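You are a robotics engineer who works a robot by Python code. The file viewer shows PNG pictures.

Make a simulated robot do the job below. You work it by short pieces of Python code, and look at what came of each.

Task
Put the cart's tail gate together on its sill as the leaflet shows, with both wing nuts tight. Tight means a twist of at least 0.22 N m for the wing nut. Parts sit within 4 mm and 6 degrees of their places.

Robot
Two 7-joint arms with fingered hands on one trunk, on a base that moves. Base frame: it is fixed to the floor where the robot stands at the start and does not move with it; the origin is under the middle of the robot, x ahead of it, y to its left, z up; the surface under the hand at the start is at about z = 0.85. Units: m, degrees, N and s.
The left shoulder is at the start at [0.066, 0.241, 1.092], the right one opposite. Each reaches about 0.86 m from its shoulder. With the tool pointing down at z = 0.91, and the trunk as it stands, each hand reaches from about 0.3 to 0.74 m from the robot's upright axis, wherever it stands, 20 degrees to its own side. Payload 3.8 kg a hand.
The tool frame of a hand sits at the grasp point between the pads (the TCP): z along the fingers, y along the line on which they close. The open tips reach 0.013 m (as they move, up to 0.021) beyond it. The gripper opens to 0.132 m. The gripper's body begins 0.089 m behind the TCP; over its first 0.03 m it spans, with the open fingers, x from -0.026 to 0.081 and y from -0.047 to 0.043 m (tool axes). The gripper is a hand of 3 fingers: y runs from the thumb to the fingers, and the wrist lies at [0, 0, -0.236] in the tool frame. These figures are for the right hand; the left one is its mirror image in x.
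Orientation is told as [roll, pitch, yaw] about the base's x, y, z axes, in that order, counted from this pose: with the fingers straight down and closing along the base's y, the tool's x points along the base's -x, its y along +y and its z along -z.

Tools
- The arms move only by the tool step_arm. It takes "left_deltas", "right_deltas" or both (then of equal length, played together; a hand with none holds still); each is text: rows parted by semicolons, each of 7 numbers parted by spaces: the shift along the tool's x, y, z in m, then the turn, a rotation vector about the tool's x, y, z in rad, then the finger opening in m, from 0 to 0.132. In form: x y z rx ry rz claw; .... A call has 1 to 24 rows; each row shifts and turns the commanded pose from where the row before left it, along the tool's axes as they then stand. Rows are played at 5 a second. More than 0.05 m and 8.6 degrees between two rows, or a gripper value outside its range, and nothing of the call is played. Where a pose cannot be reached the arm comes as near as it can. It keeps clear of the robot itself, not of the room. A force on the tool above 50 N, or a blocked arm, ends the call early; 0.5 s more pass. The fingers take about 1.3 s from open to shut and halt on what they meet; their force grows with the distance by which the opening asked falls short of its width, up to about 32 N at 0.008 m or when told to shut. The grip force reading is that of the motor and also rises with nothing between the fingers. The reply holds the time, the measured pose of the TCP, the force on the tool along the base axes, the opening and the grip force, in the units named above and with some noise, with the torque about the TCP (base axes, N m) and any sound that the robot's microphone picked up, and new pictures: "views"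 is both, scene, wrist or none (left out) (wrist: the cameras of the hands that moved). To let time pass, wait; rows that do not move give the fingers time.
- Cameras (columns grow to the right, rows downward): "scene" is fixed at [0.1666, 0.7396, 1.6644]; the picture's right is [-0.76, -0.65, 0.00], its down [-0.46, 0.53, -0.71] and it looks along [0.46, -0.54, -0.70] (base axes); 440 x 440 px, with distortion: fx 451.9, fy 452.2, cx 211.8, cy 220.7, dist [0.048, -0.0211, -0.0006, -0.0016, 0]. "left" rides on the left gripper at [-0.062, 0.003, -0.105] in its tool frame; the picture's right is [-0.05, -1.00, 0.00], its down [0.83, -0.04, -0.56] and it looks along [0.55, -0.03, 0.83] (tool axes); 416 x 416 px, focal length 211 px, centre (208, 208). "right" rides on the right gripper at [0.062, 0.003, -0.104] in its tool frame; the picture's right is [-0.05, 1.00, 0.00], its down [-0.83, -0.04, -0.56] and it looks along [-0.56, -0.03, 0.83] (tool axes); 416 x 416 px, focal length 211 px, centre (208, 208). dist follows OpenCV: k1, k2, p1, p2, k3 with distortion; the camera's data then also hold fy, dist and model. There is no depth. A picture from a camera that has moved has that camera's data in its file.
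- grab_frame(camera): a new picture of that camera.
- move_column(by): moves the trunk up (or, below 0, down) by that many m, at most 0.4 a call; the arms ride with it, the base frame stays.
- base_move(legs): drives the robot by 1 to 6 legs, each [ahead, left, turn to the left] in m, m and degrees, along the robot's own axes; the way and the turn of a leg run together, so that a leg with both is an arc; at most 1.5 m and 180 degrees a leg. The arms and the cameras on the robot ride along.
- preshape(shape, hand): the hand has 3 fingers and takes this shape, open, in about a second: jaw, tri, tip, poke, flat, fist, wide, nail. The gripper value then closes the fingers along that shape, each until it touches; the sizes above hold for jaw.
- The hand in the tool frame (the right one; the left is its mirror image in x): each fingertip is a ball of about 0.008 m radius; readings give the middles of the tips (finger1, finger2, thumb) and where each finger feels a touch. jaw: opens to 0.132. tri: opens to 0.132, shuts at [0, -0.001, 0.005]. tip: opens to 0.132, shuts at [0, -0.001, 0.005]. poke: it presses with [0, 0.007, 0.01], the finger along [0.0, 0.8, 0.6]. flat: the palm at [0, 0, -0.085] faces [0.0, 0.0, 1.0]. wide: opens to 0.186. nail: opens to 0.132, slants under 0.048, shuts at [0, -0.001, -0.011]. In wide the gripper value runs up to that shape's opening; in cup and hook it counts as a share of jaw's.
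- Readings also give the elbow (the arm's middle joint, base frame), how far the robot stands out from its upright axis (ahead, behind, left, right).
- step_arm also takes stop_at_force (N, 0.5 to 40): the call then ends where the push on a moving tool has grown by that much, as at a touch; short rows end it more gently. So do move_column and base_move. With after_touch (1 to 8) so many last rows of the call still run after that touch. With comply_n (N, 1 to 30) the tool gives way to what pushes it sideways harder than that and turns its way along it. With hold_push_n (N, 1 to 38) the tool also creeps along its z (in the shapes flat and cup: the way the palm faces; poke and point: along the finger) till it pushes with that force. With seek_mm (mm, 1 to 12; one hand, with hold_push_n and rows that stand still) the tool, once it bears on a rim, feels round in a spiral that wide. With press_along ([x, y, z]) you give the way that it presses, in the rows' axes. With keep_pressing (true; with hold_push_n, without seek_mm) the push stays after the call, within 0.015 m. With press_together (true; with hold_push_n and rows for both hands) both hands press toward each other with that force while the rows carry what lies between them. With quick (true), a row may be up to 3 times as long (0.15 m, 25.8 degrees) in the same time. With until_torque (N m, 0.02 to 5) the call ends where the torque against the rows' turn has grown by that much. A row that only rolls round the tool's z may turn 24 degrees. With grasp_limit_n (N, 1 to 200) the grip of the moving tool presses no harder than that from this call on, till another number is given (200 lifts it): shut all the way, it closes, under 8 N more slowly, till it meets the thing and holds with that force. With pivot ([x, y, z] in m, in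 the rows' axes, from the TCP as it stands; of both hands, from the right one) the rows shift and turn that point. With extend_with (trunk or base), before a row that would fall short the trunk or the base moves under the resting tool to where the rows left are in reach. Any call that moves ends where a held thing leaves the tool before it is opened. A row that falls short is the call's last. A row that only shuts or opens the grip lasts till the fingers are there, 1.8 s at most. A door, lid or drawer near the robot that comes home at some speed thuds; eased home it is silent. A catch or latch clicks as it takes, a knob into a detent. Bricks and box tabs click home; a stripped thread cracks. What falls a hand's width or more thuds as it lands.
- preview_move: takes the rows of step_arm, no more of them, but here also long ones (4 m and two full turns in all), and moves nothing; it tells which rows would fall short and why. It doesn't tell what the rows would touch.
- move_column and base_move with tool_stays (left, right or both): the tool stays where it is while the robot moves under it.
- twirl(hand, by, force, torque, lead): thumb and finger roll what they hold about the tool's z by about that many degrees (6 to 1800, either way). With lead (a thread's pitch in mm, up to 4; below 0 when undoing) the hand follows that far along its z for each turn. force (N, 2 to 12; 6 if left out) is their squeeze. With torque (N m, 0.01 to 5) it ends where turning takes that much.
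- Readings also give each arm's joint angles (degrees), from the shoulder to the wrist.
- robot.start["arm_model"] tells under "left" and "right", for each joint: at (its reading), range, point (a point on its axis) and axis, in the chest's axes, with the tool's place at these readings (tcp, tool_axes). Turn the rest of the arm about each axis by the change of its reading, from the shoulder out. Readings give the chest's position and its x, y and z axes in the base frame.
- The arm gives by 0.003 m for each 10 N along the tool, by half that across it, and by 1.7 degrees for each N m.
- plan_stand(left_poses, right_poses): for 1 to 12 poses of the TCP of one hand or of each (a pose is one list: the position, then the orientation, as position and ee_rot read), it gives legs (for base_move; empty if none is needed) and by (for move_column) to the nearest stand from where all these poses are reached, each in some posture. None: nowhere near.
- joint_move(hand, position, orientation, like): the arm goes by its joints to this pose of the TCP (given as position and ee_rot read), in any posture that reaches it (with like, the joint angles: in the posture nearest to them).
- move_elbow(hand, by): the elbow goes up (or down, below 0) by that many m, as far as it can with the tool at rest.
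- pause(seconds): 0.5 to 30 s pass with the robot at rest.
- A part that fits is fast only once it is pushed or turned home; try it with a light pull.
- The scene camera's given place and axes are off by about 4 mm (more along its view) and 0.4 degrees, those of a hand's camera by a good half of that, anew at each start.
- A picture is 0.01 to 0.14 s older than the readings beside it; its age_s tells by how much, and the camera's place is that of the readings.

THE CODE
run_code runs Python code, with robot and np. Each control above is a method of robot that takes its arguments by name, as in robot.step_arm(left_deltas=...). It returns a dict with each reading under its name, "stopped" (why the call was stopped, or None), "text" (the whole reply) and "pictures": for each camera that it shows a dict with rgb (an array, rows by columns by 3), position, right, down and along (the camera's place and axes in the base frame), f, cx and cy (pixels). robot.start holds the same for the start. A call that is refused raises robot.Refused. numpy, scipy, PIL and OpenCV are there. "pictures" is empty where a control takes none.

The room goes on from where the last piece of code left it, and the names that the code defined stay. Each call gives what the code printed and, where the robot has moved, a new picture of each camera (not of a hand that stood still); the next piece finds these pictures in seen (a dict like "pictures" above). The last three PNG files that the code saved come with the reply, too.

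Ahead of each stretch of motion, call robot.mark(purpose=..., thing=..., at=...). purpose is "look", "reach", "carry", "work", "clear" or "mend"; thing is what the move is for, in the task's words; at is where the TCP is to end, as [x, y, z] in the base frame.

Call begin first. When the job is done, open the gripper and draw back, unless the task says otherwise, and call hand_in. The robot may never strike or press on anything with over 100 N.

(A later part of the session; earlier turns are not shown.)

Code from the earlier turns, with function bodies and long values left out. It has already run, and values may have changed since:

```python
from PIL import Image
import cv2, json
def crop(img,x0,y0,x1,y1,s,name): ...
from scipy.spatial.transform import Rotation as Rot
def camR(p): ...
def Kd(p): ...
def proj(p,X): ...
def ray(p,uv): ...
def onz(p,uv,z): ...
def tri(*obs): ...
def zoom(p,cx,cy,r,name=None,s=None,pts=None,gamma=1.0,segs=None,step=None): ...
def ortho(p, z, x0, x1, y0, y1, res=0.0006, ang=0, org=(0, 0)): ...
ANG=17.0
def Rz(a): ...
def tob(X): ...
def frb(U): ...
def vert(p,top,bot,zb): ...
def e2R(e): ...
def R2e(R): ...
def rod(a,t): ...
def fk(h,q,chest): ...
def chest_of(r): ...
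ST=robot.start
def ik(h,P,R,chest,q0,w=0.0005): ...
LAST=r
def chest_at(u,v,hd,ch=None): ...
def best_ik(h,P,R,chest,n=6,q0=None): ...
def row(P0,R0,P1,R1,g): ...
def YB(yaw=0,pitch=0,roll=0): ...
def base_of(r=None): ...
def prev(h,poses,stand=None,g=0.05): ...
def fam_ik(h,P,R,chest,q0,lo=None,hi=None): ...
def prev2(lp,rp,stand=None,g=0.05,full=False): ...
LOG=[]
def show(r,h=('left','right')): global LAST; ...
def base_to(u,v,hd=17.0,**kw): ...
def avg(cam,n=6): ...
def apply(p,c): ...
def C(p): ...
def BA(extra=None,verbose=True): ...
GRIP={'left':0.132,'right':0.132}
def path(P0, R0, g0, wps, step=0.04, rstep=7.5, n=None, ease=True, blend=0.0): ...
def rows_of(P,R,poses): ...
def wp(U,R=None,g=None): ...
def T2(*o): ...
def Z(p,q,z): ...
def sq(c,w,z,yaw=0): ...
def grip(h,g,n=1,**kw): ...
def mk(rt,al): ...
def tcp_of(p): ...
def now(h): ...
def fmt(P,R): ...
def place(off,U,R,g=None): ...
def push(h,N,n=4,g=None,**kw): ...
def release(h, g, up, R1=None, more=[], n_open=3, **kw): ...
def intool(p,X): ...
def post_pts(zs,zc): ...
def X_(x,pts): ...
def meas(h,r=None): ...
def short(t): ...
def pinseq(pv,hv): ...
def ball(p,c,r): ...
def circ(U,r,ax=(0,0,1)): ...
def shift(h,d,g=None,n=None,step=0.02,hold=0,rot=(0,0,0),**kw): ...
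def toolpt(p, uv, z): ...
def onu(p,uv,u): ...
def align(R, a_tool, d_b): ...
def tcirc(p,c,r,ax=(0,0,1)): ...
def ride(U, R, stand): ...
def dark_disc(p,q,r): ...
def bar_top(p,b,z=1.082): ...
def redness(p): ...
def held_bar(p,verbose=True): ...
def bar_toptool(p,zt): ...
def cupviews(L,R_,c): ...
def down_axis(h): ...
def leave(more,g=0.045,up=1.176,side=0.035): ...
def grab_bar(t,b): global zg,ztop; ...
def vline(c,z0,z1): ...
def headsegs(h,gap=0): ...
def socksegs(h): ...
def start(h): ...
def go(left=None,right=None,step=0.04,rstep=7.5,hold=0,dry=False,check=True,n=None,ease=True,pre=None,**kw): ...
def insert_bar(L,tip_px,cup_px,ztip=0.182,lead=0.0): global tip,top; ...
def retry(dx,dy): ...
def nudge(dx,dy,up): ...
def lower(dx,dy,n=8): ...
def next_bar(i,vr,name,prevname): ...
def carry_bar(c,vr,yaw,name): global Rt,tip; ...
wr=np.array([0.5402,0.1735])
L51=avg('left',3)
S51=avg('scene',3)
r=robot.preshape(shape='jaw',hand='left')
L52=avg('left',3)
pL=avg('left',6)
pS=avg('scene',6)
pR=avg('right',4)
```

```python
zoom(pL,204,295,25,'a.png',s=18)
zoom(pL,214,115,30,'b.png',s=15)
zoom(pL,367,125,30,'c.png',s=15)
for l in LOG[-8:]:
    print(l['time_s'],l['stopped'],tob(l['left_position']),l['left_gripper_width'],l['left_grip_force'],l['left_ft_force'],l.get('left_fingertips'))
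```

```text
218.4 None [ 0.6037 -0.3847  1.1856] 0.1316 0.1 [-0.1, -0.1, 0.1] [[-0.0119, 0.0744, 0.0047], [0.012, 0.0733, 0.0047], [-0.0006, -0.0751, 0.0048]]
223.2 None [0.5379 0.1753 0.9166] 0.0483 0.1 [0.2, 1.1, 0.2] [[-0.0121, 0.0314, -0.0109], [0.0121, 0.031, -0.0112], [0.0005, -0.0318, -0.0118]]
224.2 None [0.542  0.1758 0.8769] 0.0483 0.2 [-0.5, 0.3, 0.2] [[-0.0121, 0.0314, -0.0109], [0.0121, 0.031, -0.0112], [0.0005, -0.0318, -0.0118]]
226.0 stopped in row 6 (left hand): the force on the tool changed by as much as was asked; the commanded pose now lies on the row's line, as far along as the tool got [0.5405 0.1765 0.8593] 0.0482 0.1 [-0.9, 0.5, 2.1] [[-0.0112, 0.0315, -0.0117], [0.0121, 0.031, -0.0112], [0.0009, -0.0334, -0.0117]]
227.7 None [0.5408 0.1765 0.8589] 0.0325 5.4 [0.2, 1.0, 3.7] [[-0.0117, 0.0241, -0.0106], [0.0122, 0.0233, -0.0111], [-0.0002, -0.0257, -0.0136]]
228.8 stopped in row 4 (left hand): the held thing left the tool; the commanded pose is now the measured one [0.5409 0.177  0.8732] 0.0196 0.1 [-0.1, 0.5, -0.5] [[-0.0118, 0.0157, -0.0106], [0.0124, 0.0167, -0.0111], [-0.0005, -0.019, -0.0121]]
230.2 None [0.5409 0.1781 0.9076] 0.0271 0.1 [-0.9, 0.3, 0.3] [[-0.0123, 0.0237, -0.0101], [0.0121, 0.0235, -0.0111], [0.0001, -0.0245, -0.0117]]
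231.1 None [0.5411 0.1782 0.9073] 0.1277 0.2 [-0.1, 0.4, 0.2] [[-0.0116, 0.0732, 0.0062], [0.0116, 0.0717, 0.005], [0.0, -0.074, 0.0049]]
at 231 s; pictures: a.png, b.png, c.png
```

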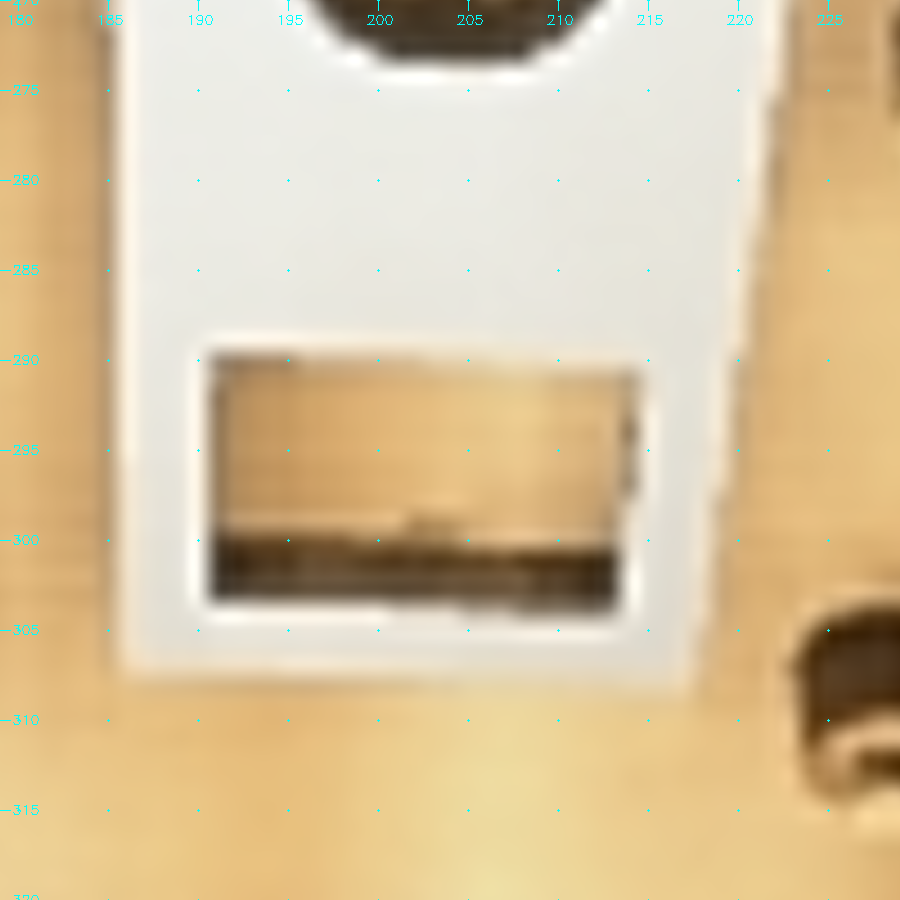

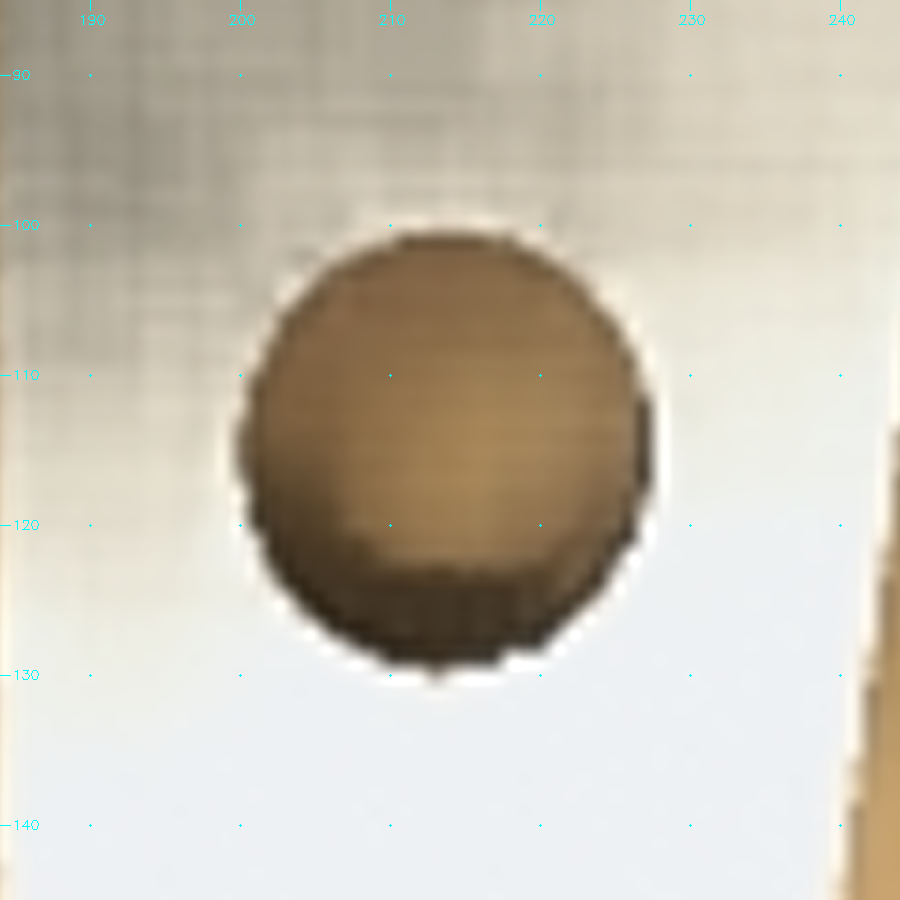

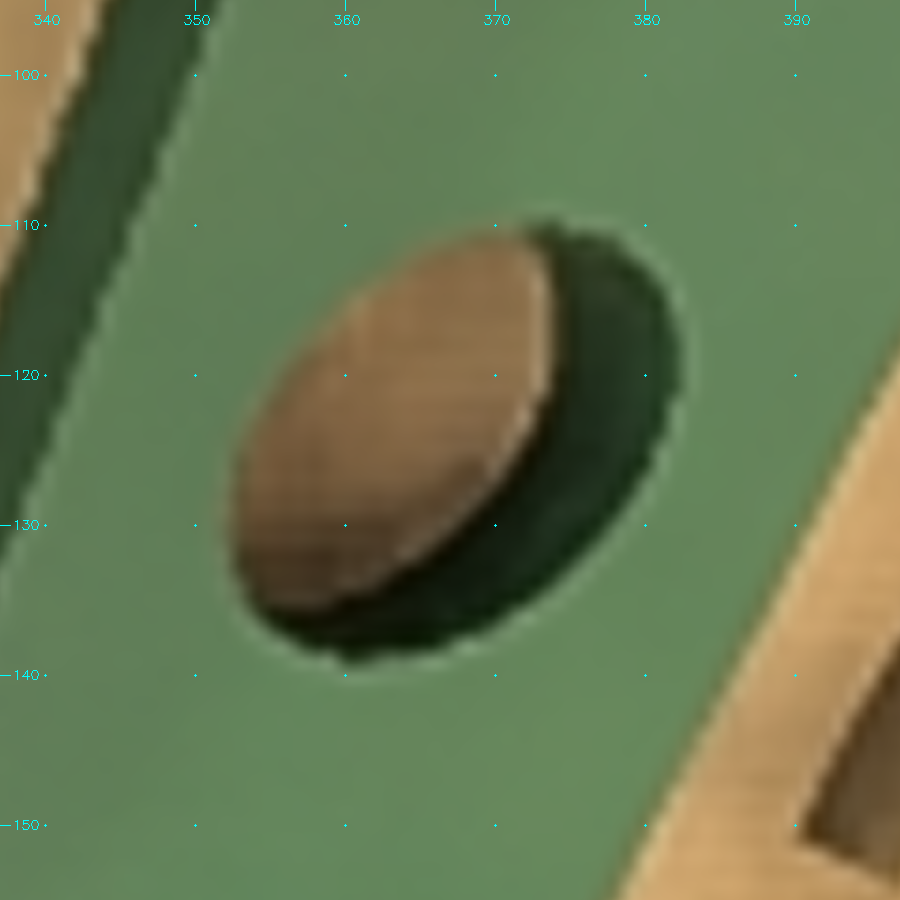

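```python
robot.mark(purpose="reach",thing="mid rail",at=[float(a) for a in frb([0.542,0.1755,0.873])])
r=go(left=[wp([0.5418,0.1755,0.882],YB(90.2),0.047)],n=5,pre=(0.047,1),grasp_limit_n=200)
p=avg('left',4)
print(LAST['left_fingertips'])
Image.fromarray(cv2.resize(p['rgb'],None,fx=2.2,fy=2.2,interpolation=cv2.INTER_CUBIC)).save('a.png')
```

```text
t=234.3 stopped=None base(b)=[ 0.2147 -0.25  ] hd=15.7
  left U [0.5421 0.1761 0.8817] rpy [-0.1 -0.1 90.3] F [ 0.5 -0.1 -0.3] T [0.02 0.   0.01] w 0.0464 gf 0.1 q [  99  103 -118  120  -88   57   34]
   > left joints allow a turn about the tool's z of: [200.0, -130.0]
   now left [0.5421 0.1766 0.8829] [-0.02 -0.16 90.16] err mm [0.3 1.1 0.9]
[[-0.0118, 0.0309, 0.0046], [0.0116, 0.0316, 0.0049], [0.0006, -0.0327, 0.0041]]
at 234 s; pictures: scene, left, a.png
```

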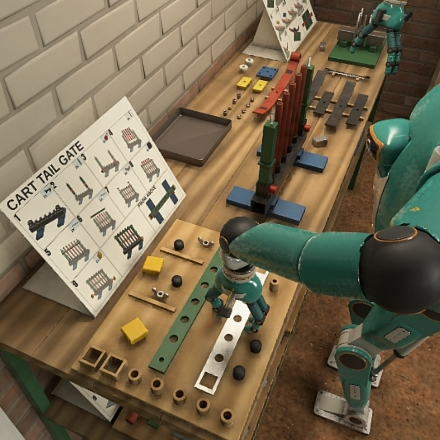

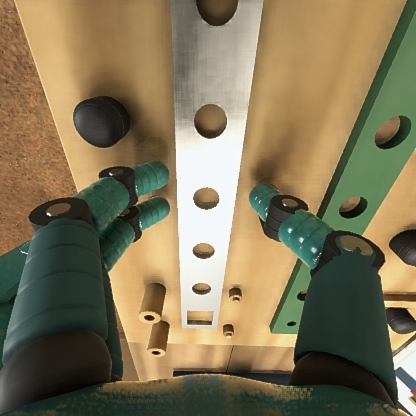

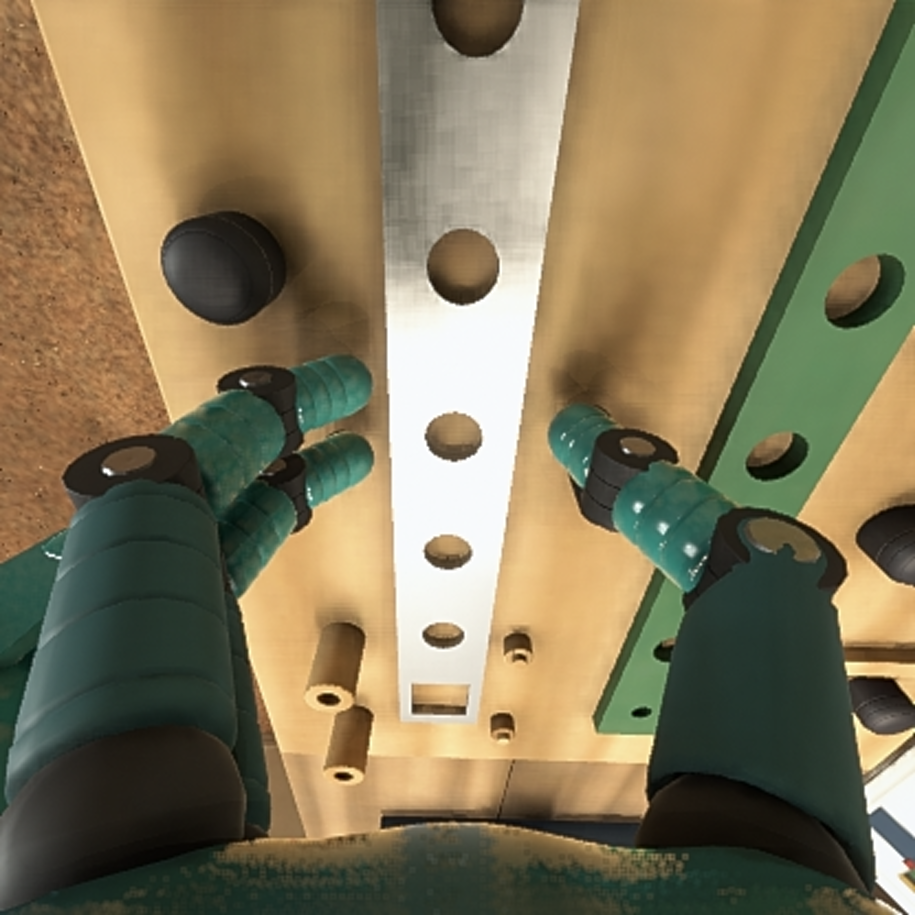

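```python
r=shift('left',[0.001,-0.0005,0.016],n=6,stop_at_force=2.5)
print(r['left_fingertips'])
r=push('left',4,n=5,g=0.0)
print(r['left_fingertips'], [l for l in r['text'].split('\n') if 'touch' in l])
GRIP['left']=0.0
p=avg('left',4)
Image.fromarray(cv2.resize(p['rgb'],None,fx=2.2,fy=2.2,interpolation=cv2.INTER_CUBIC)).save('a.png')
```

```text
t=235.5 stopped=stopped in row 4 (left hand): the force on the tool changed by as much as was asked; the commanded pose now lies on the row's line, as far along as the tool got base(b)=[ 0.2147 -0.25  ] hd=15.7
  left U [0.5419 0.1744 0.8768] rpy [-0.1 -0.2 90.3] F [ 0.3  0.9 -0.1] T [-0.04  0.02 -0.01] w 0.047 gf 0.1 q [  98  102 -118  120  -89   56   35]
   > left_touch: [[-0.0107, 0.0312, 0.0145], -, -]
   > left joints allow a turn about the tool's z of: [200.0, -130.0]
   > stopped in row 4 (left hand): the force on the tool changed by as much as was asked; the commanded pose now lies on the row's line, as far along as the tool got
   now [0.5416 0.1742 0.8766] [-0.01 -0.24 90.28]
[[-0.0118, 0.0309, 0.0046], [0.0116, 0.0316, 0.0049], [0.0, -0.0319, 0.0044]]
t=238.0 stopped=None base(b)=[ 0.2147 -0.25  ] hd=15.7
  left U [0.5419 0.175  0.8793] rpy [ 0.1  0.  90.2] F [-3.4 -0.2  5.3] T [ 0.02  0.15 -0.02] w 0.0262 gf 13.0 q [  98  102 -118  120  -89   57   34]
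   > left_mean force: [-2.73, -0.77, 5.99]
   > left_touch: [[-0.0113, 0.0184, 0.0125], [0.0109, 0.0195, 0.0122], [0.0007, -0.0191, 0.0126]]
   > right_mean force: [0.02, 0.01, 0.02]
   > left joints allow a turn about the tool's z of: [200.0, -130.0]
   now [0.5401 0.174  0.8792] [ 0.26 -0.17 90.18]
[[-0.0117, 0.0197, 0.0038], [0.012, 0.0192, 0.0046], [-0.0002, -0.0174, 0.0031]] ['left_touch: [[-0.0113, 0.0184, 0.0125], [0.0109, 0.0195, 0.0122], [0.0007, -0.0191, 0.0126]]']
at 238 s; pictures: scene, left, a.png
```

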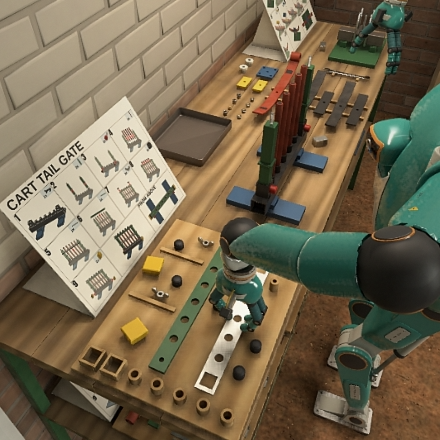

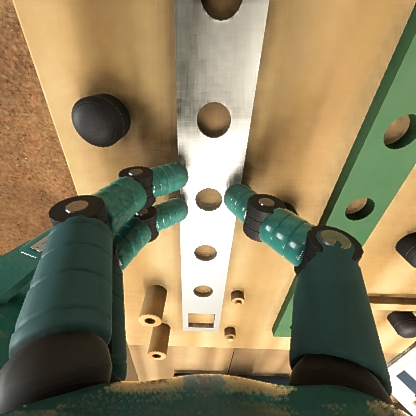

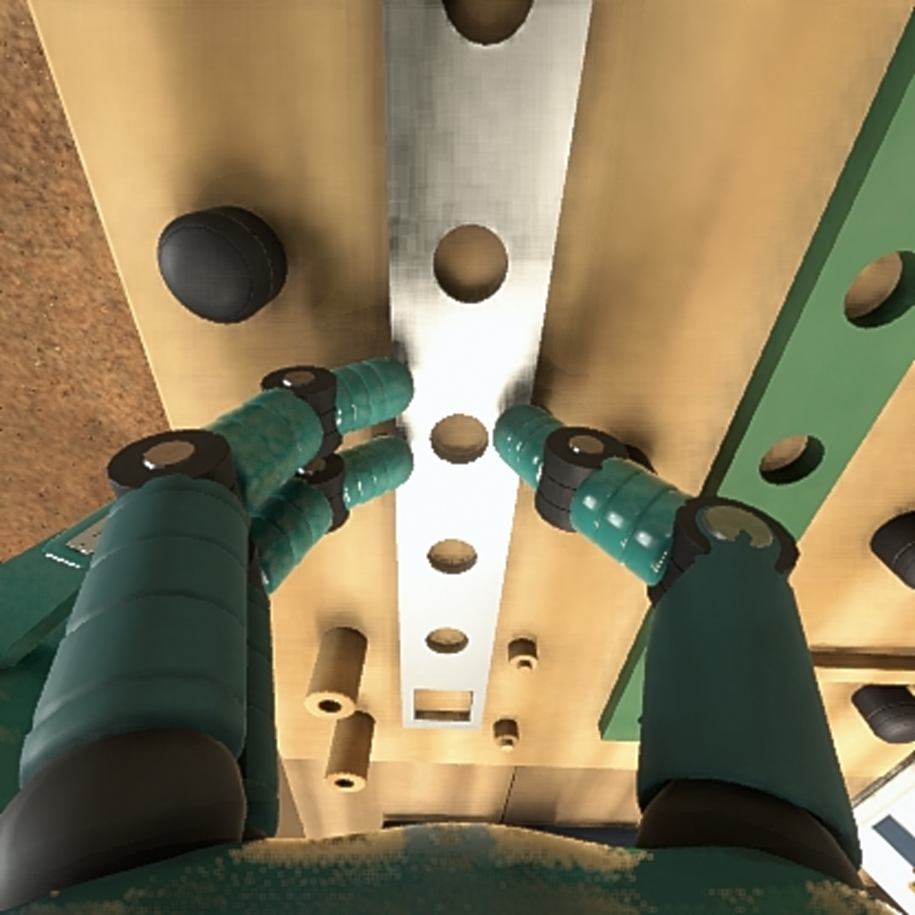

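```python
for l in LOG[-10:]:
    print(l['time_s'],tob(l['left_position']),l['left_gripper_width'],l['left_grip_force'],tob(l['left_ft_force']).round(1),l.get('left_fingertips'),'TOUCH',l.get('left_touch'))
print(ST.keys())
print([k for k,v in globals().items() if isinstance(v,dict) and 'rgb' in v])
zoom(p,212,190,60,'a.png',s=8)
```

```text
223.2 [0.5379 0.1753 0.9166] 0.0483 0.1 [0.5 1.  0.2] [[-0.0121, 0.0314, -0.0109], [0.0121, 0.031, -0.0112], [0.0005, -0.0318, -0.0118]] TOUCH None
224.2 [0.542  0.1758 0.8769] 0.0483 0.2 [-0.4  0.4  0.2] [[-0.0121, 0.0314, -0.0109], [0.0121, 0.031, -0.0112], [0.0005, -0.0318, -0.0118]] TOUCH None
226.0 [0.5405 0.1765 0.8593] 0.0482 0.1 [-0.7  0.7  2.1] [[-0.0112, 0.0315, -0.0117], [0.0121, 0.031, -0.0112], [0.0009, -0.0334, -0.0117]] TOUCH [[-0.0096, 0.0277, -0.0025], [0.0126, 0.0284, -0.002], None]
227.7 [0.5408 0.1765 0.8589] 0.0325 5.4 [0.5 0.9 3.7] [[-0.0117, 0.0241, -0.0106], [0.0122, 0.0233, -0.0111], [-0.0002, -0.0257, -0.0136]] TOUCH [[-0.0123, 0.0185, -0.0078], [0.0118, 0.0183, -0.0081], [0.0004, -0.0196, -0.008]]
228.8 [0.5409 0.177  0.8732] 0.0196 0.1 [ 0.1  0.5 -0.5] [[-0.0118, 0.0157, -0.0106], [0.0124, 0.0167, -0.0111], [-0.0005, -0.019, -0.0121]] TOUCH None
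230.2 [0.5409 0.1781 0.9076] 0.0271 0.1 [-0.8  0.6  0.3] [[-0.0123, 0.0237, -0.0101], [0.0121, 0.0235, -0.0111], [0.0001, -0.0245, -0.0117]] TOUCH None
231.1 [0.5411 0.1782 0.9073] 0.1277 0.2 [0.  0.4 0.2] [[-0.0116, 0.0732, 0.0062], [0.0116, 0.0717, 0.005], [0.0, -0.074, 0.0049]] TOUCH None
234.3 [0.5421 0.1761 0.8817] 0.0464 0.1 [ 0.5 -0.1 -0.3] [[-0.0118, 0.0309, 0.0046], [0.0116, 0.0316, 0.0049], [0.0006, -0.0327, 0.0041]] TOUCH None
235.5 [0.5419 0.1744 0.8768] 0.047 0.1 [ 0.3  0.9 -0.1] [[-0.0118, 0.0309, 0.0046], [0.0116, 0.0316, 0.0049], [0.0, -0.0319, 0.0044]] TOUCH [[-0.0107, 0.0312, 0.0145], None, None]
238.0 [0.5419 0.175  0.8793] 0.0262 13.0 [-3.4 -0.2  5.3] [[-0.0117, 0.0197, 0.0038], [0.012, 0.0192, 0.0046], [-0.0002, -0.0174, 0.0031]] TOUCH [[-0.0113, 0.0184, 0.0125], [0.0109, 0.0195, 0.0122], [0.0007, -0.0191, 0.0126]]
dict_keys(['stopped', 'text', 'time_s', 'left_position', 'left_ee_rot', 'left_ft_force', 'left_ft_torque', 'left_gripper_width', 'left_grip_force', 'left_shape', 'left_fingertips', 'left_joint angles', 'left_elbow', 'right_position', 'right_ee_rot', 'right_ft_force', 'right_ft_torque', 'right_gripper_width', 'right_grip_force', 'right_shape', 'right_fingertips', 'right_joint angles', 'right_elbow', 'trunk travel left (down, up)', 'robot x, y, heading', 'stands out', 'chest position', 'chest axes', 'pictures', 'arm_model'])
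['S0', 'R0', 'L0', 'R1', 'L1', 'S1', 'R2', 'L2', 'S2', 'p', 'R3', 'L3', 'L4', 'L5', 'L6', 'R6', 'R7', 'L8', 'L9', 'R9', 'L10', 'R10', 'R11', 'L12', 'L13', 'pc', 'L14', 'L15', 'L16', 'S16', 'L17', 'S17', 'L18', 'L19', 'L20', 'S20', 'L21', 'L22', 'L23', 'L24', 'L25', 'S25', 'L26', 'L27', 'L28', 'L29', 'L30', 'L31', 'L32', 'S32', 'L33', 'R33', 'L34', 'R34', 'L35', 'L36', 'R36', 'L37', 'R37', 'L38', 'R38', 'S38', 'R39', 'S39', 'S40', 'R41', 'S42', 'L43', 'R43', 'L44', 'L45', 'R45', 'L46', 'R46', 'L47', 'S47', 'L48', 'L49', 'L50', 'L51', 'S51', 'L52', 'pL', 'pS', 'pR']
at 238 s; pictures: a.png
```

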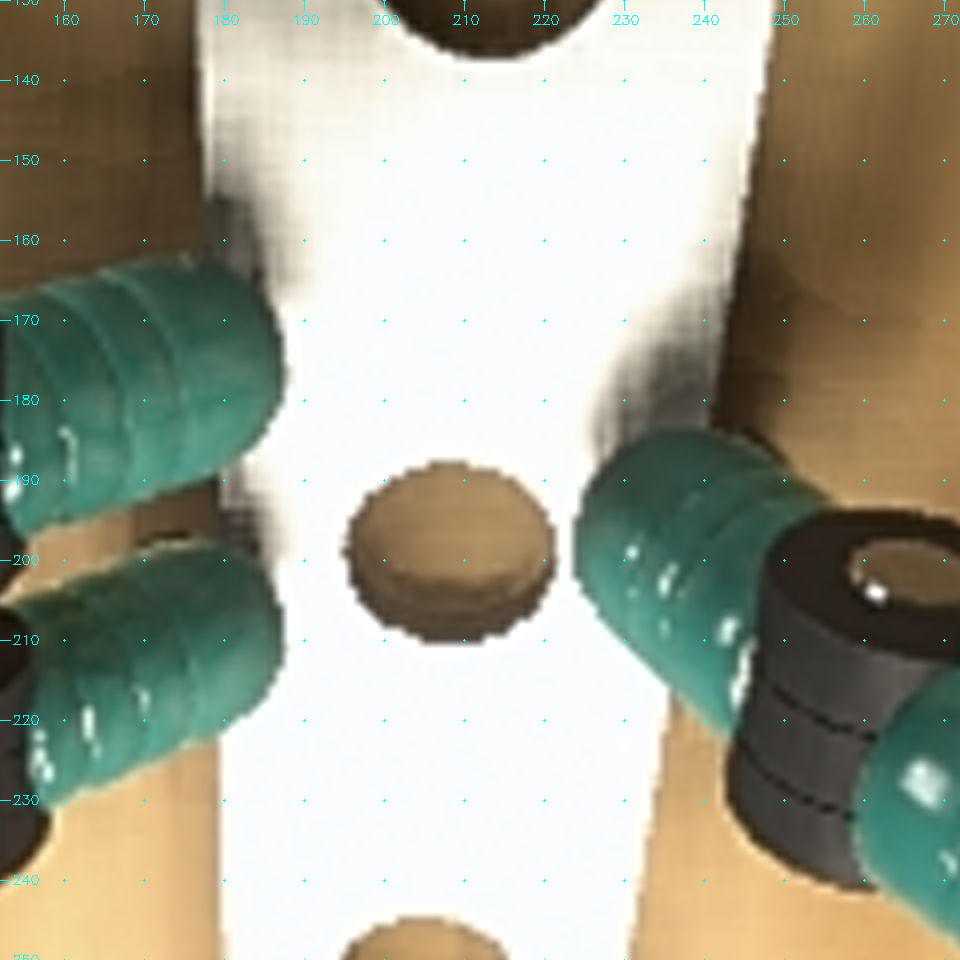

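```python
robot.mark(purpose="carry",thing="mid rail",at=[float(a) for a in frb([0.605,-0.297,1.18])])
r=shift('left',[0,0,-0.010],n=4,hold=2)
print(r['left_fingertips'],r.get('left_touch'))
p=avg('left',4)
Image.fromarray(cv2.resize(p['rgb'],None,fx=2.2,fy=2.2,interpolation=cv2.INTER_CUBIC)).save('a.png')
```

```text
t=239.7 stopped=None base(b)=[ 0.2147 -0.25  ] hd=15.7
  left U [0.5427 0.175  0.8881] rpy [-0.1  0.  90.3] F [ 0.4 -0.5 -3.5] T [ 0.02  0.01 -0.04] w 0.0243 gf 26.7 q [  99  103 -117  120  -88   58   34]
   > left_mean force: [-0.05, -0.21, -3.62]
   > left_touch: [[-0.0123, 0.0182, 0.0142], [0.0112, 0.0182, 0.0122], [0.0005, -0.0206, 0.0128]]
   > right_mean force: [-0.1, 0.0, 0.1]
   > left joints allow a turn about the tool's z of: [200.0, -130.0]
   now [0.541  0.1751 0.8877] [-0.03 -0.03 90.22]
[[-0.0118, 0.0193, 0.0053], [0.0121, 0.0189, 0.0053], [-0.0002, -0.0174, 0.0031]] [[-0.0123, 0.0182, 0.0142], [0.0112, 0.0182, 0.0122], [0.0005, -0.0206, 0.0128]]
at 240 s; pictures: scene, left, a.png
```

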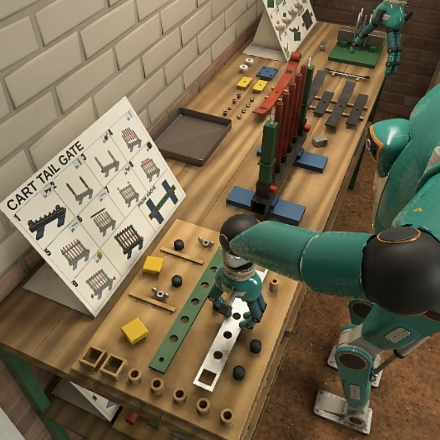

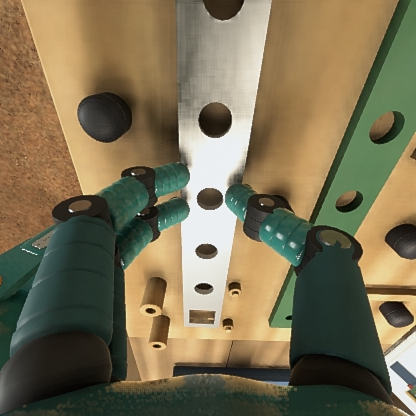

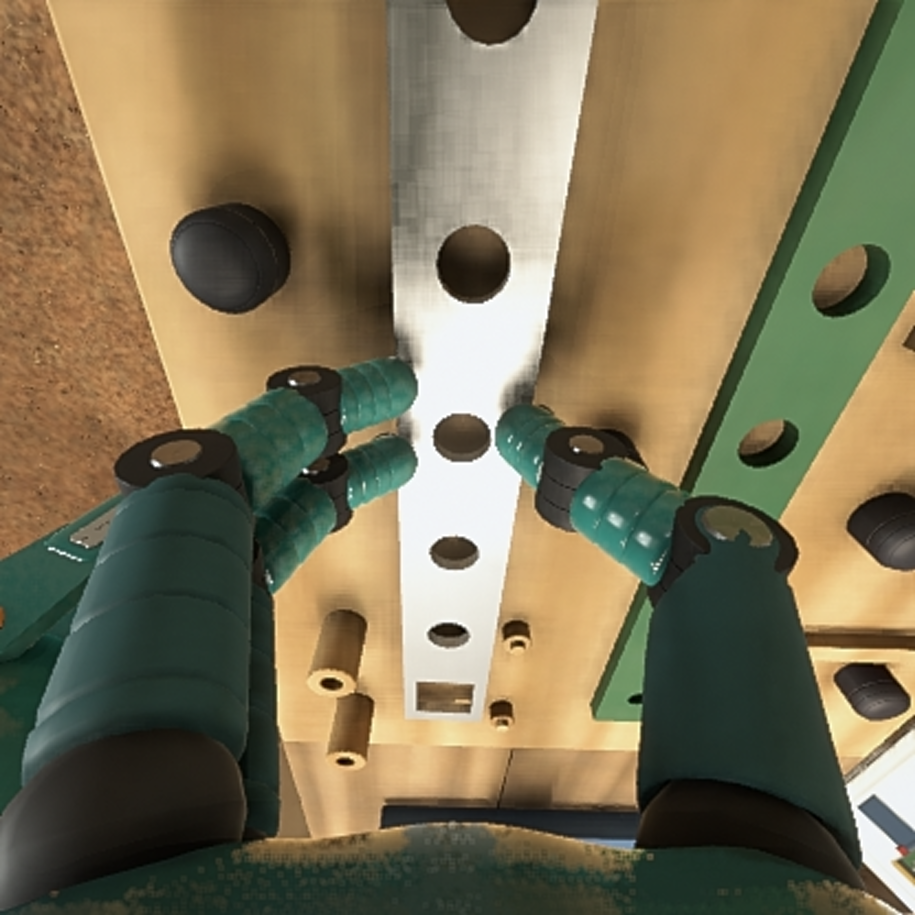

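```python
from scipy.optimize import least_squares
from scipy.ndimage import map_coordinates, gaussian_filter
def rail_model(r=0.00875,w=0.039,pitch=0.048,sqw=0.0265,sqx=0.144,L=0.333,green=False):
    # points (object frame: x along, z down, top face z=0) with outward-of-material normals
    P=[];N=[];T=[]
    t=np.linspace(0,2*np.pi,24,endpoint=False)
    for i in range(-2,3):
        for a in t: P.append([i*pitch+r*np.cos(a),r*np.sin(a),0]);N.append([-np.cos(a),-np.sin(a),0]);T.append('h%d'%i)
    for s in(-1,1):
        for x in np.linspace(-L/2+0.004,L/2-0.004,50): P.append([x,s*w/2,0]);N.append([0,s,0]);T.append('e')
        for y in np.linspace(-w/2+0.004,w/2-0.004,8): P.append([s*L/2,y,0]);N.append([s,0,0]);T.append('end')
        if green:
            for a in t[::2]: P.append([s*sqx+sqw/2*np.cos(a),sqw/2*np.sin(a),0]);N.append([-np.cos(a),-np.sin(a),0]);T.append('sq')
        else:
            for k in(-1,1):
                for y in np.linspace(-sqw/2+0.003,sqw/2-0.003,6):
                    P.append([s*sqx+k*sqw/2,y,0]);N.append([-k,0,0]);T.append('sq')
                    P.append([s*sqx+y,k*sqw/2,0]);N.append([0,-k,0]);T.append('sq')
    return np.array(P),np.array(N),np.array(T)
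def feat_white(rgb): return rgb[...,2].astype(float)
def fit_rail(p,x0,feat=feat_white,free=(),dims=None,rng=(5,3,2,2),name=None,excl=None,thr=12):
    dims=dict(dims or {});pc=C(p);P0,R0=tcp_of(p);F=gaussian_filter(feat(p['rgb']),0.5)
    x=np.r_[x0,[dims[k] for k in free]].astype(float)
    def pr(x,d=0):
        dd=dict(dims);dd.update({k:x[6+i] for i,k in enumerate(free)});M,N,T=rail_model(**dd)
        Rr=Rot.from_euler('xyz',x[3:6],degrees=True).as_matrix()
        X=((M+d*N)@Rr.T+x[:3])@R0.T+P0
        q=proj(pc,X);q[((X-pc['position'])@np.array(pc['along']))<0.01]=-999
        return q
    for R_ in rng:
        q=pr(x);n=pr(x,1e-4)-q;n/=np.linalg.norm(n,axis=1)[:,None]+1e-12
        s=np.arange(-R_,R_+.01,0.25);S=q[:,None]+s[None,:,None]*n[:,None]
        f=lambda S:map_coordinates(F,[S[...,1],S[...,0]],order=1,mode='nearest')
        g=f(S-0.75*n[:,None])-f(S+0.75*n[:,None])
        k=g.argmax(1);gm=g.max(1);ok=(gm>thr)&(k>0)&(k<len(s)-1)&(q>3).all(1)&(q<412).all(1)
        if excl is not None: ok&=~excl(q)
        i=np.arange(len(q));kk=np.clip(k,1,len(s)-2);den=g[i,kk-1]-2*g[i,kk]+g[i,kk+1]
        off=s[kk]+0.25*np.clip(0.5*(g[i,kk-1]-g[i,kk+1])/np.where(abs(den)<1e-6,-1,den),-1,1)
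        tq=q+off[:,None]*n
        res=least_squares(lambda x:((pr(x)-tq)*n).sum(1)[ok],x,loss='soft_l1',f_scale=0.3,x_scale=[1e-3]*3+[1]*3+[1e-3]*len(free));x=res.x
    if name:
        im=cv2.resize(p['rgb'],None,fx=2.5,fy=2.5,interpolation=cv2.INTER_CUBIC)
        for a,o in zip(pr(x),ok): cv2.circle(im,tuple(int(round(b)) for b in (a+0.5)*2.5-0.5),1,(255,0,255) if o else (0,0,255),-1)
        Image.fromarray(im).save(name)
    return x,ok.sum(),np.sqrt(np.median(res.fun**2))
DM=dict(r=0.00875,w=0.039,pitch=0.048,sqw=0.0265,sqx=0.144,L=0.333)
ex=lambda q:(q[:,1]>155)&(q[:,1]<228)&(abs(q[:,0]-209)>16)
L53=p
x,n,e=fit_rail(p,[0.008,-0.0015,0.013,0,-1,0],dims=DM,free=('r','w','sqw','sqx','L'),name='a.png',excl=ex);print(x.round(4),n,e)
x2,n,e=fit_rail(pL,[0.0107,-0.002,0.042,0,0,0],dims=DM,free=('r','w','sqw','sqx','L'),name='b.png');print(x2.round(4),n,e)
import time
for i in range(3):
    time.sleep(0.5);q=avg('left',2);xx,n,e=fit_rail(q,x,dims=dict(zip(('r','w','sqw','sqx','L'),x[6:]),pitch=0.048),excl=ex) if False else fit_rail(q,x[:6],dims=dict(zip(('r','w','sqw','sqx','L'),x[6:]),pitch=0.048),excl=ex);print(xx.round(4),n,e,robot.grab_frame(camera='left')['time_s'] if 'time_s' in robot.grab_frame(camera='left') else '')
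```

```text
[ 0.0083 -0.0022  0.0139  1.2816 -0.8193  0.0774  0.0086  0.0382  0.0262  0.1446  0.3307] 197 0.1288878563789035
[ 0.011  -0.0025  0.0412  0.13    0.2692  0.0171  0.0086  0.0383  0.0265  0.1448  0.3316] 224 0.14158742190239915
[ 0.0083 -0.0022  0.0139  1.3086 -0.8169  0.0779] 197 0.13107669418498025 
[ 0.0083 -0.0022  0.0139  1.2859 -0.8155  0.0772] 197 0.13122282197626012 
[ 0.0083 -0.0022  0.0139  1.2687 -0.8197  0.0777] 197 0.12469327439880991
at 240 s; pictures: a.png, b.png
```

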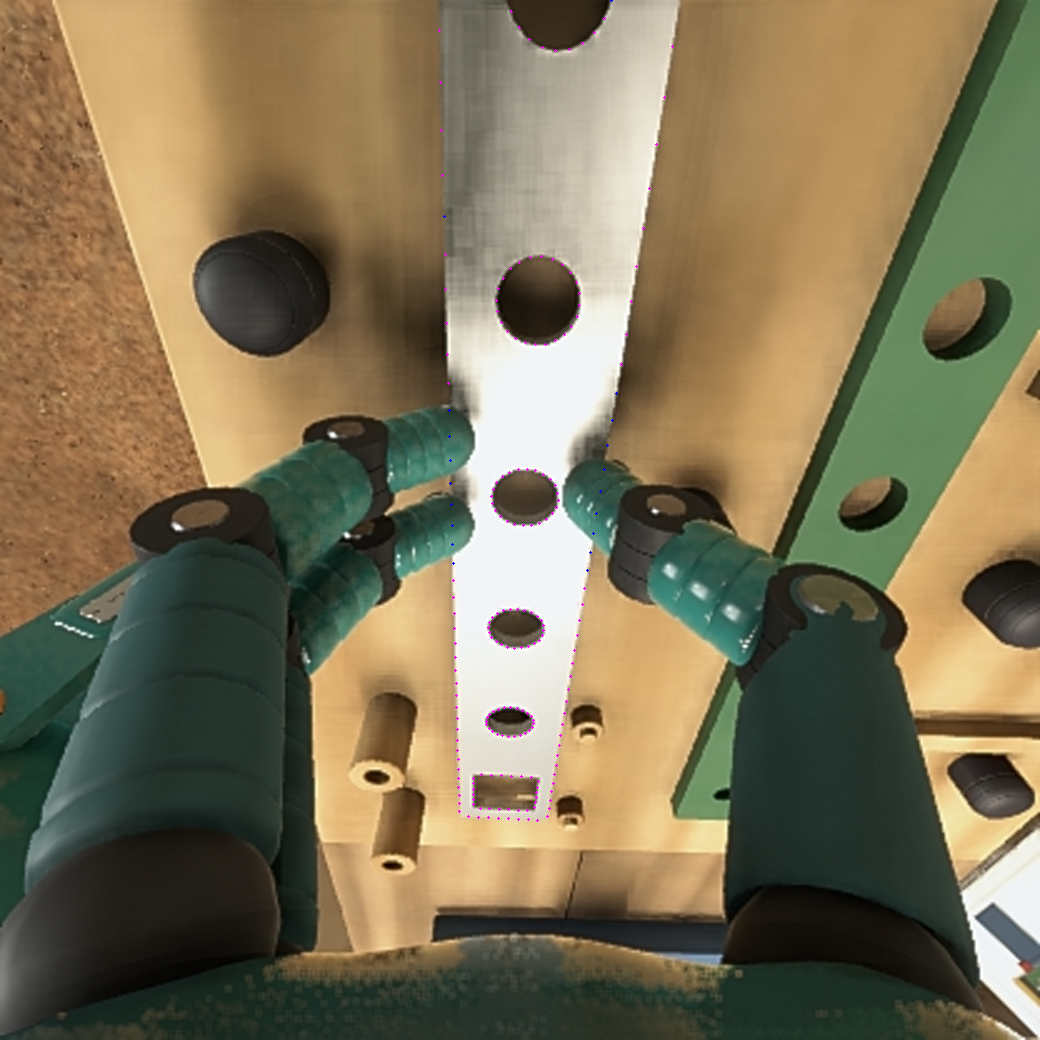

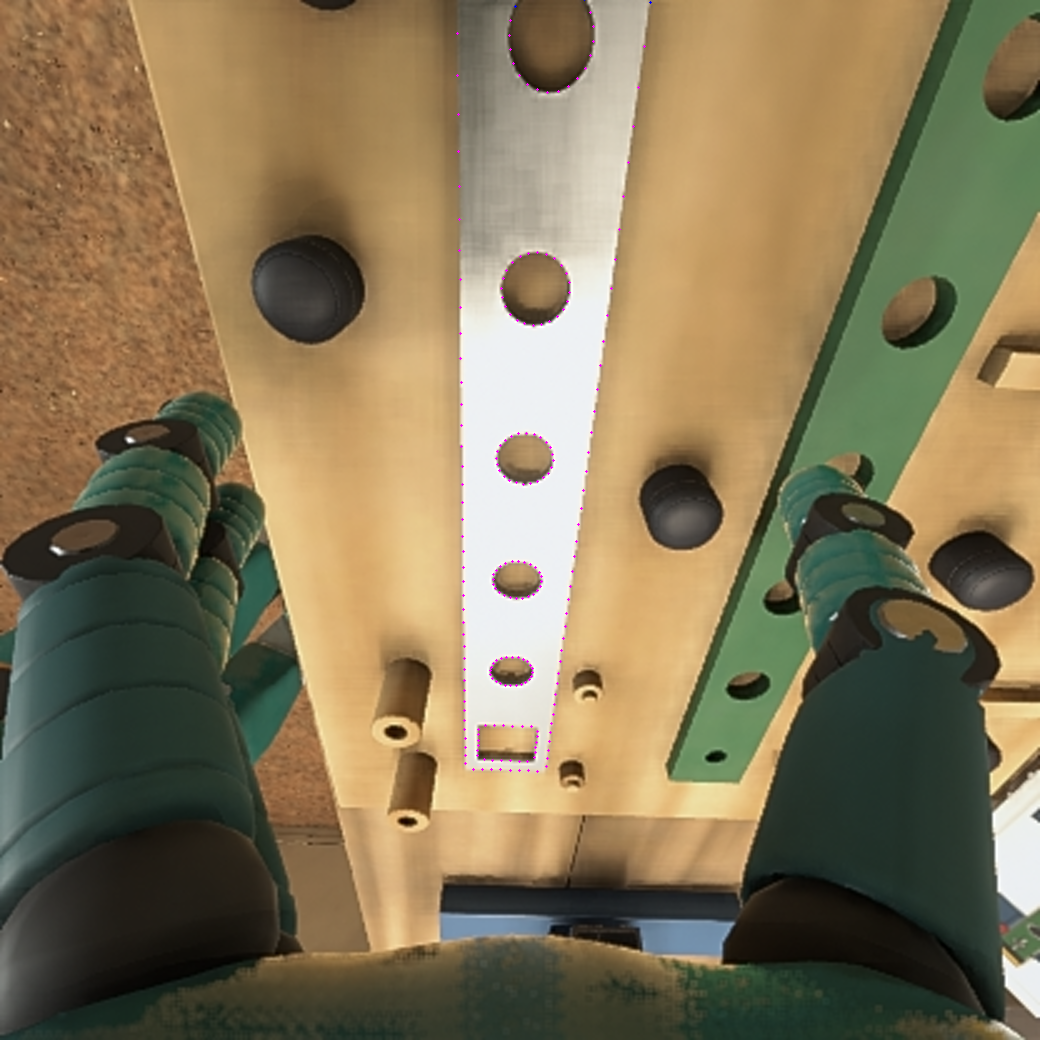

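```python
DM=dict(r=0.0086,w=0.0382,pitch=0.048,sqw=0.0263,sqx=0.1447,L=0.331)
xa,n,e=fit_rail(avg('left',4),x[:6],dims=DM,excl=ex);print((xa*[1e3,1e3,1e3,1,1,1]).round(2))
r=robot.pause(seconds=2.0);show(r,'left');print(r['left_fingertips'],r.get('left_touch'))
xb,n,e=fit_rail(avg('left',4),x[:6],dims=DM,excl=ex);print((xb*[1e3,1e3,1e3,1,1,1]).round(2))
```

```text
[ 8.31 -2.22 13.93  1.28 -0.84  0.08]
t=241.7 stopped=None base(b)=[ 0.2147 -0.25  ] hd=15.7
  left U [0.5426 0.175  0.8878] rpy [ 0.   0.  90.1] F [-0.8 -0.5 -3.8] T [ 0.03 -0.01  0.01] w 0.0244 gf 31.8 q [  99  103 -117  120  -88   58   34]
   > left_mean force: [0.25, -0.07, -3.9]
   > left_touch: [[-0.013, 0.0181, 0.0138], [0.0105, 0.0178, 0.0138], [0.0006, -0.0196, 0.0125]]
   > right_mean force: [-0.07, -0.06, -0.15]
[[-0.0118, 0.0193, 0.0053], [0.0121, 0.0189, 0.0053], [-0.0002, -0.0174, 0.0031]] [[-0.013, 0.0181, 0.0138], [0.0105, 0.0178, 0.0138], [0.0006, -0.0196, 0.0125]]
[ 8.31 -2.17 13.91  1.37 -0.9   0.07]
at 242 s; pictures: scene
```

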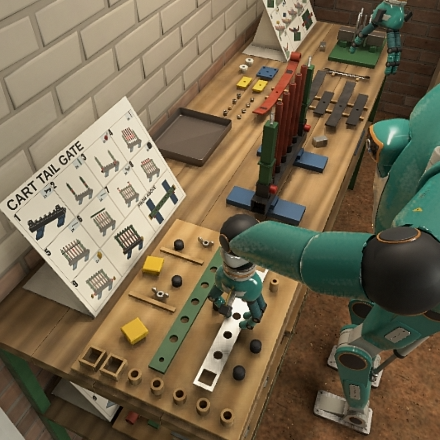

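```python
E=lambda a:Rot.from_euler('xyz',a,degrees=True).as_matrix()
P0,R0=tcp_of(pL);Rw=Rz(-ANG)@R0@E(x2[3:6]);print('rail on board axes',Rw.round(4))
Rin=E(xb[3:6]);off=xb[:3].copy()
Rrail=YB(90-0.25)   # level, along the sill
Rt=Rrail@Rin.T;print(R2e(Rz(-ANG)@Rt))
mid=np.array([0.6053,-0.3038])
W=[wp([0.548,0.170,0.97]),wp([0.572,0.125,1.12],Rt),wp([0.598,0.0,1.19],Rt),wp([0.604,-0.17,1.192],Rt),place(off,[mid[0],mid[1],1.164],Rt)]
pl=go(left=W,step=0.04,dry=True)
for P,R,g in pl['left']: print(tob(P).round(3),end=' ')
```

```text
rail on board axes [[ 0.003  -1.      0.0023]
 [-1.     -0.003  -0.0007]
 [ 0.0007 -0.0023 -1.    ]]
[ 1.3677  0.8942 89.8454]
19 rows; preview: every row is in reach
[0.542 0.175 0.906] [0.545 0.172 0.945] [0.549 0.169 0.982] [0.554 0.162 1.02 ] [0.56  0.153 1.056] [0.566 0.14  1.092] [0.573 0.122 1.125] [0.581 0.095 1.151] [0.589 0.063 1.171] [0.595 0.028 1.185] [ 0.599 -0.009  1.19 ] [ 0.601 -0.048  1.191] [ 0.602 -0.086  1.192] [ 0.603 -0.124  1.192] [ 0.604 -0.162  1.192] [ 0.604 -0.201  1.191] [ 0.604 -0.239  1.187] [ 0.604 -0.276  1.181] [ 0.603 -0.295  1.178]
at 242 s; pictures: scene
```

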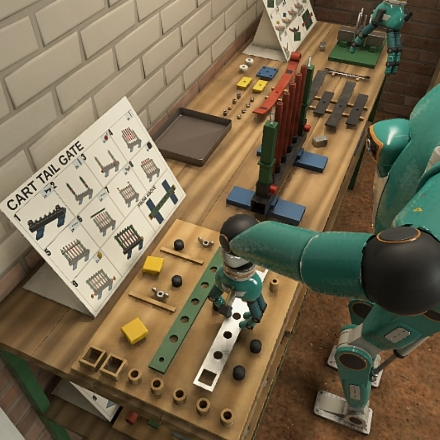

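```python
r=go(left=W,step=0.035)
print(r['left_fingertips'],r.get('left_touch'))
L54=avg('left',6);R54=avg('right',6);S54=avg('scene',6)
xc,n,e=fit_rail(L54,xb,dims=DM,excl=ex);print((xc*[1e3,1e3,1e3,1,1,1]).round(2),n,e)
big=lambda p,name,s=2.3:Image.fromarray(cv2.resize(p['rgb'],None,fx=s,fy=s,interpolation=cv2.INTER_CUBIC)).save(name)
big(L54,'a.png');big(R54,'b.png');zoom(S54,285,90,70,'c.png',s=7)
```

```text
t=246.4 stopped=None base(b)=[ 0.2147 -0.25  ] hd=15.7
  left U [ 0.6021 -0.2949  1.1798] rpy [ 1.5  1.1 89.9] F [-0.2  0.8 -4.7] T [-0.   -0.01 -0.02] w 0.0248 gf 31.4 q [133  36 -89  84 -50  88  73]
   > left_touch: [[-0.0124, 0.0178, 0.0139], [0.0132, 0.0175, 0.0132], [-0.0003, -0.0201, 0.0124]]
   > left joints allow a turn about the tool's z of: [250.0, -140.0]
   now left [ 0.602 -0.297  1.181] [ 1.42  0.99 89.89] err mm [-1.5 -1.7  3.1]
[[-0.0118, 0.0193, 0.0053], [0.0121, 0.0189, 0.0053], [-0.0002, -0.0174, 0.0031]] [[-0.0124, 0.0178, 0.0139], [0.0132, 0.0175, 0.0132], [-0.0003, -0.0201, 0.0124]]
[ 8.23 -2.2  14.1   1.2  -1.96  0.04] 195 0.13432005448032516
at 246 s; pictures: scene, left, a.png, b.png, c.png
```

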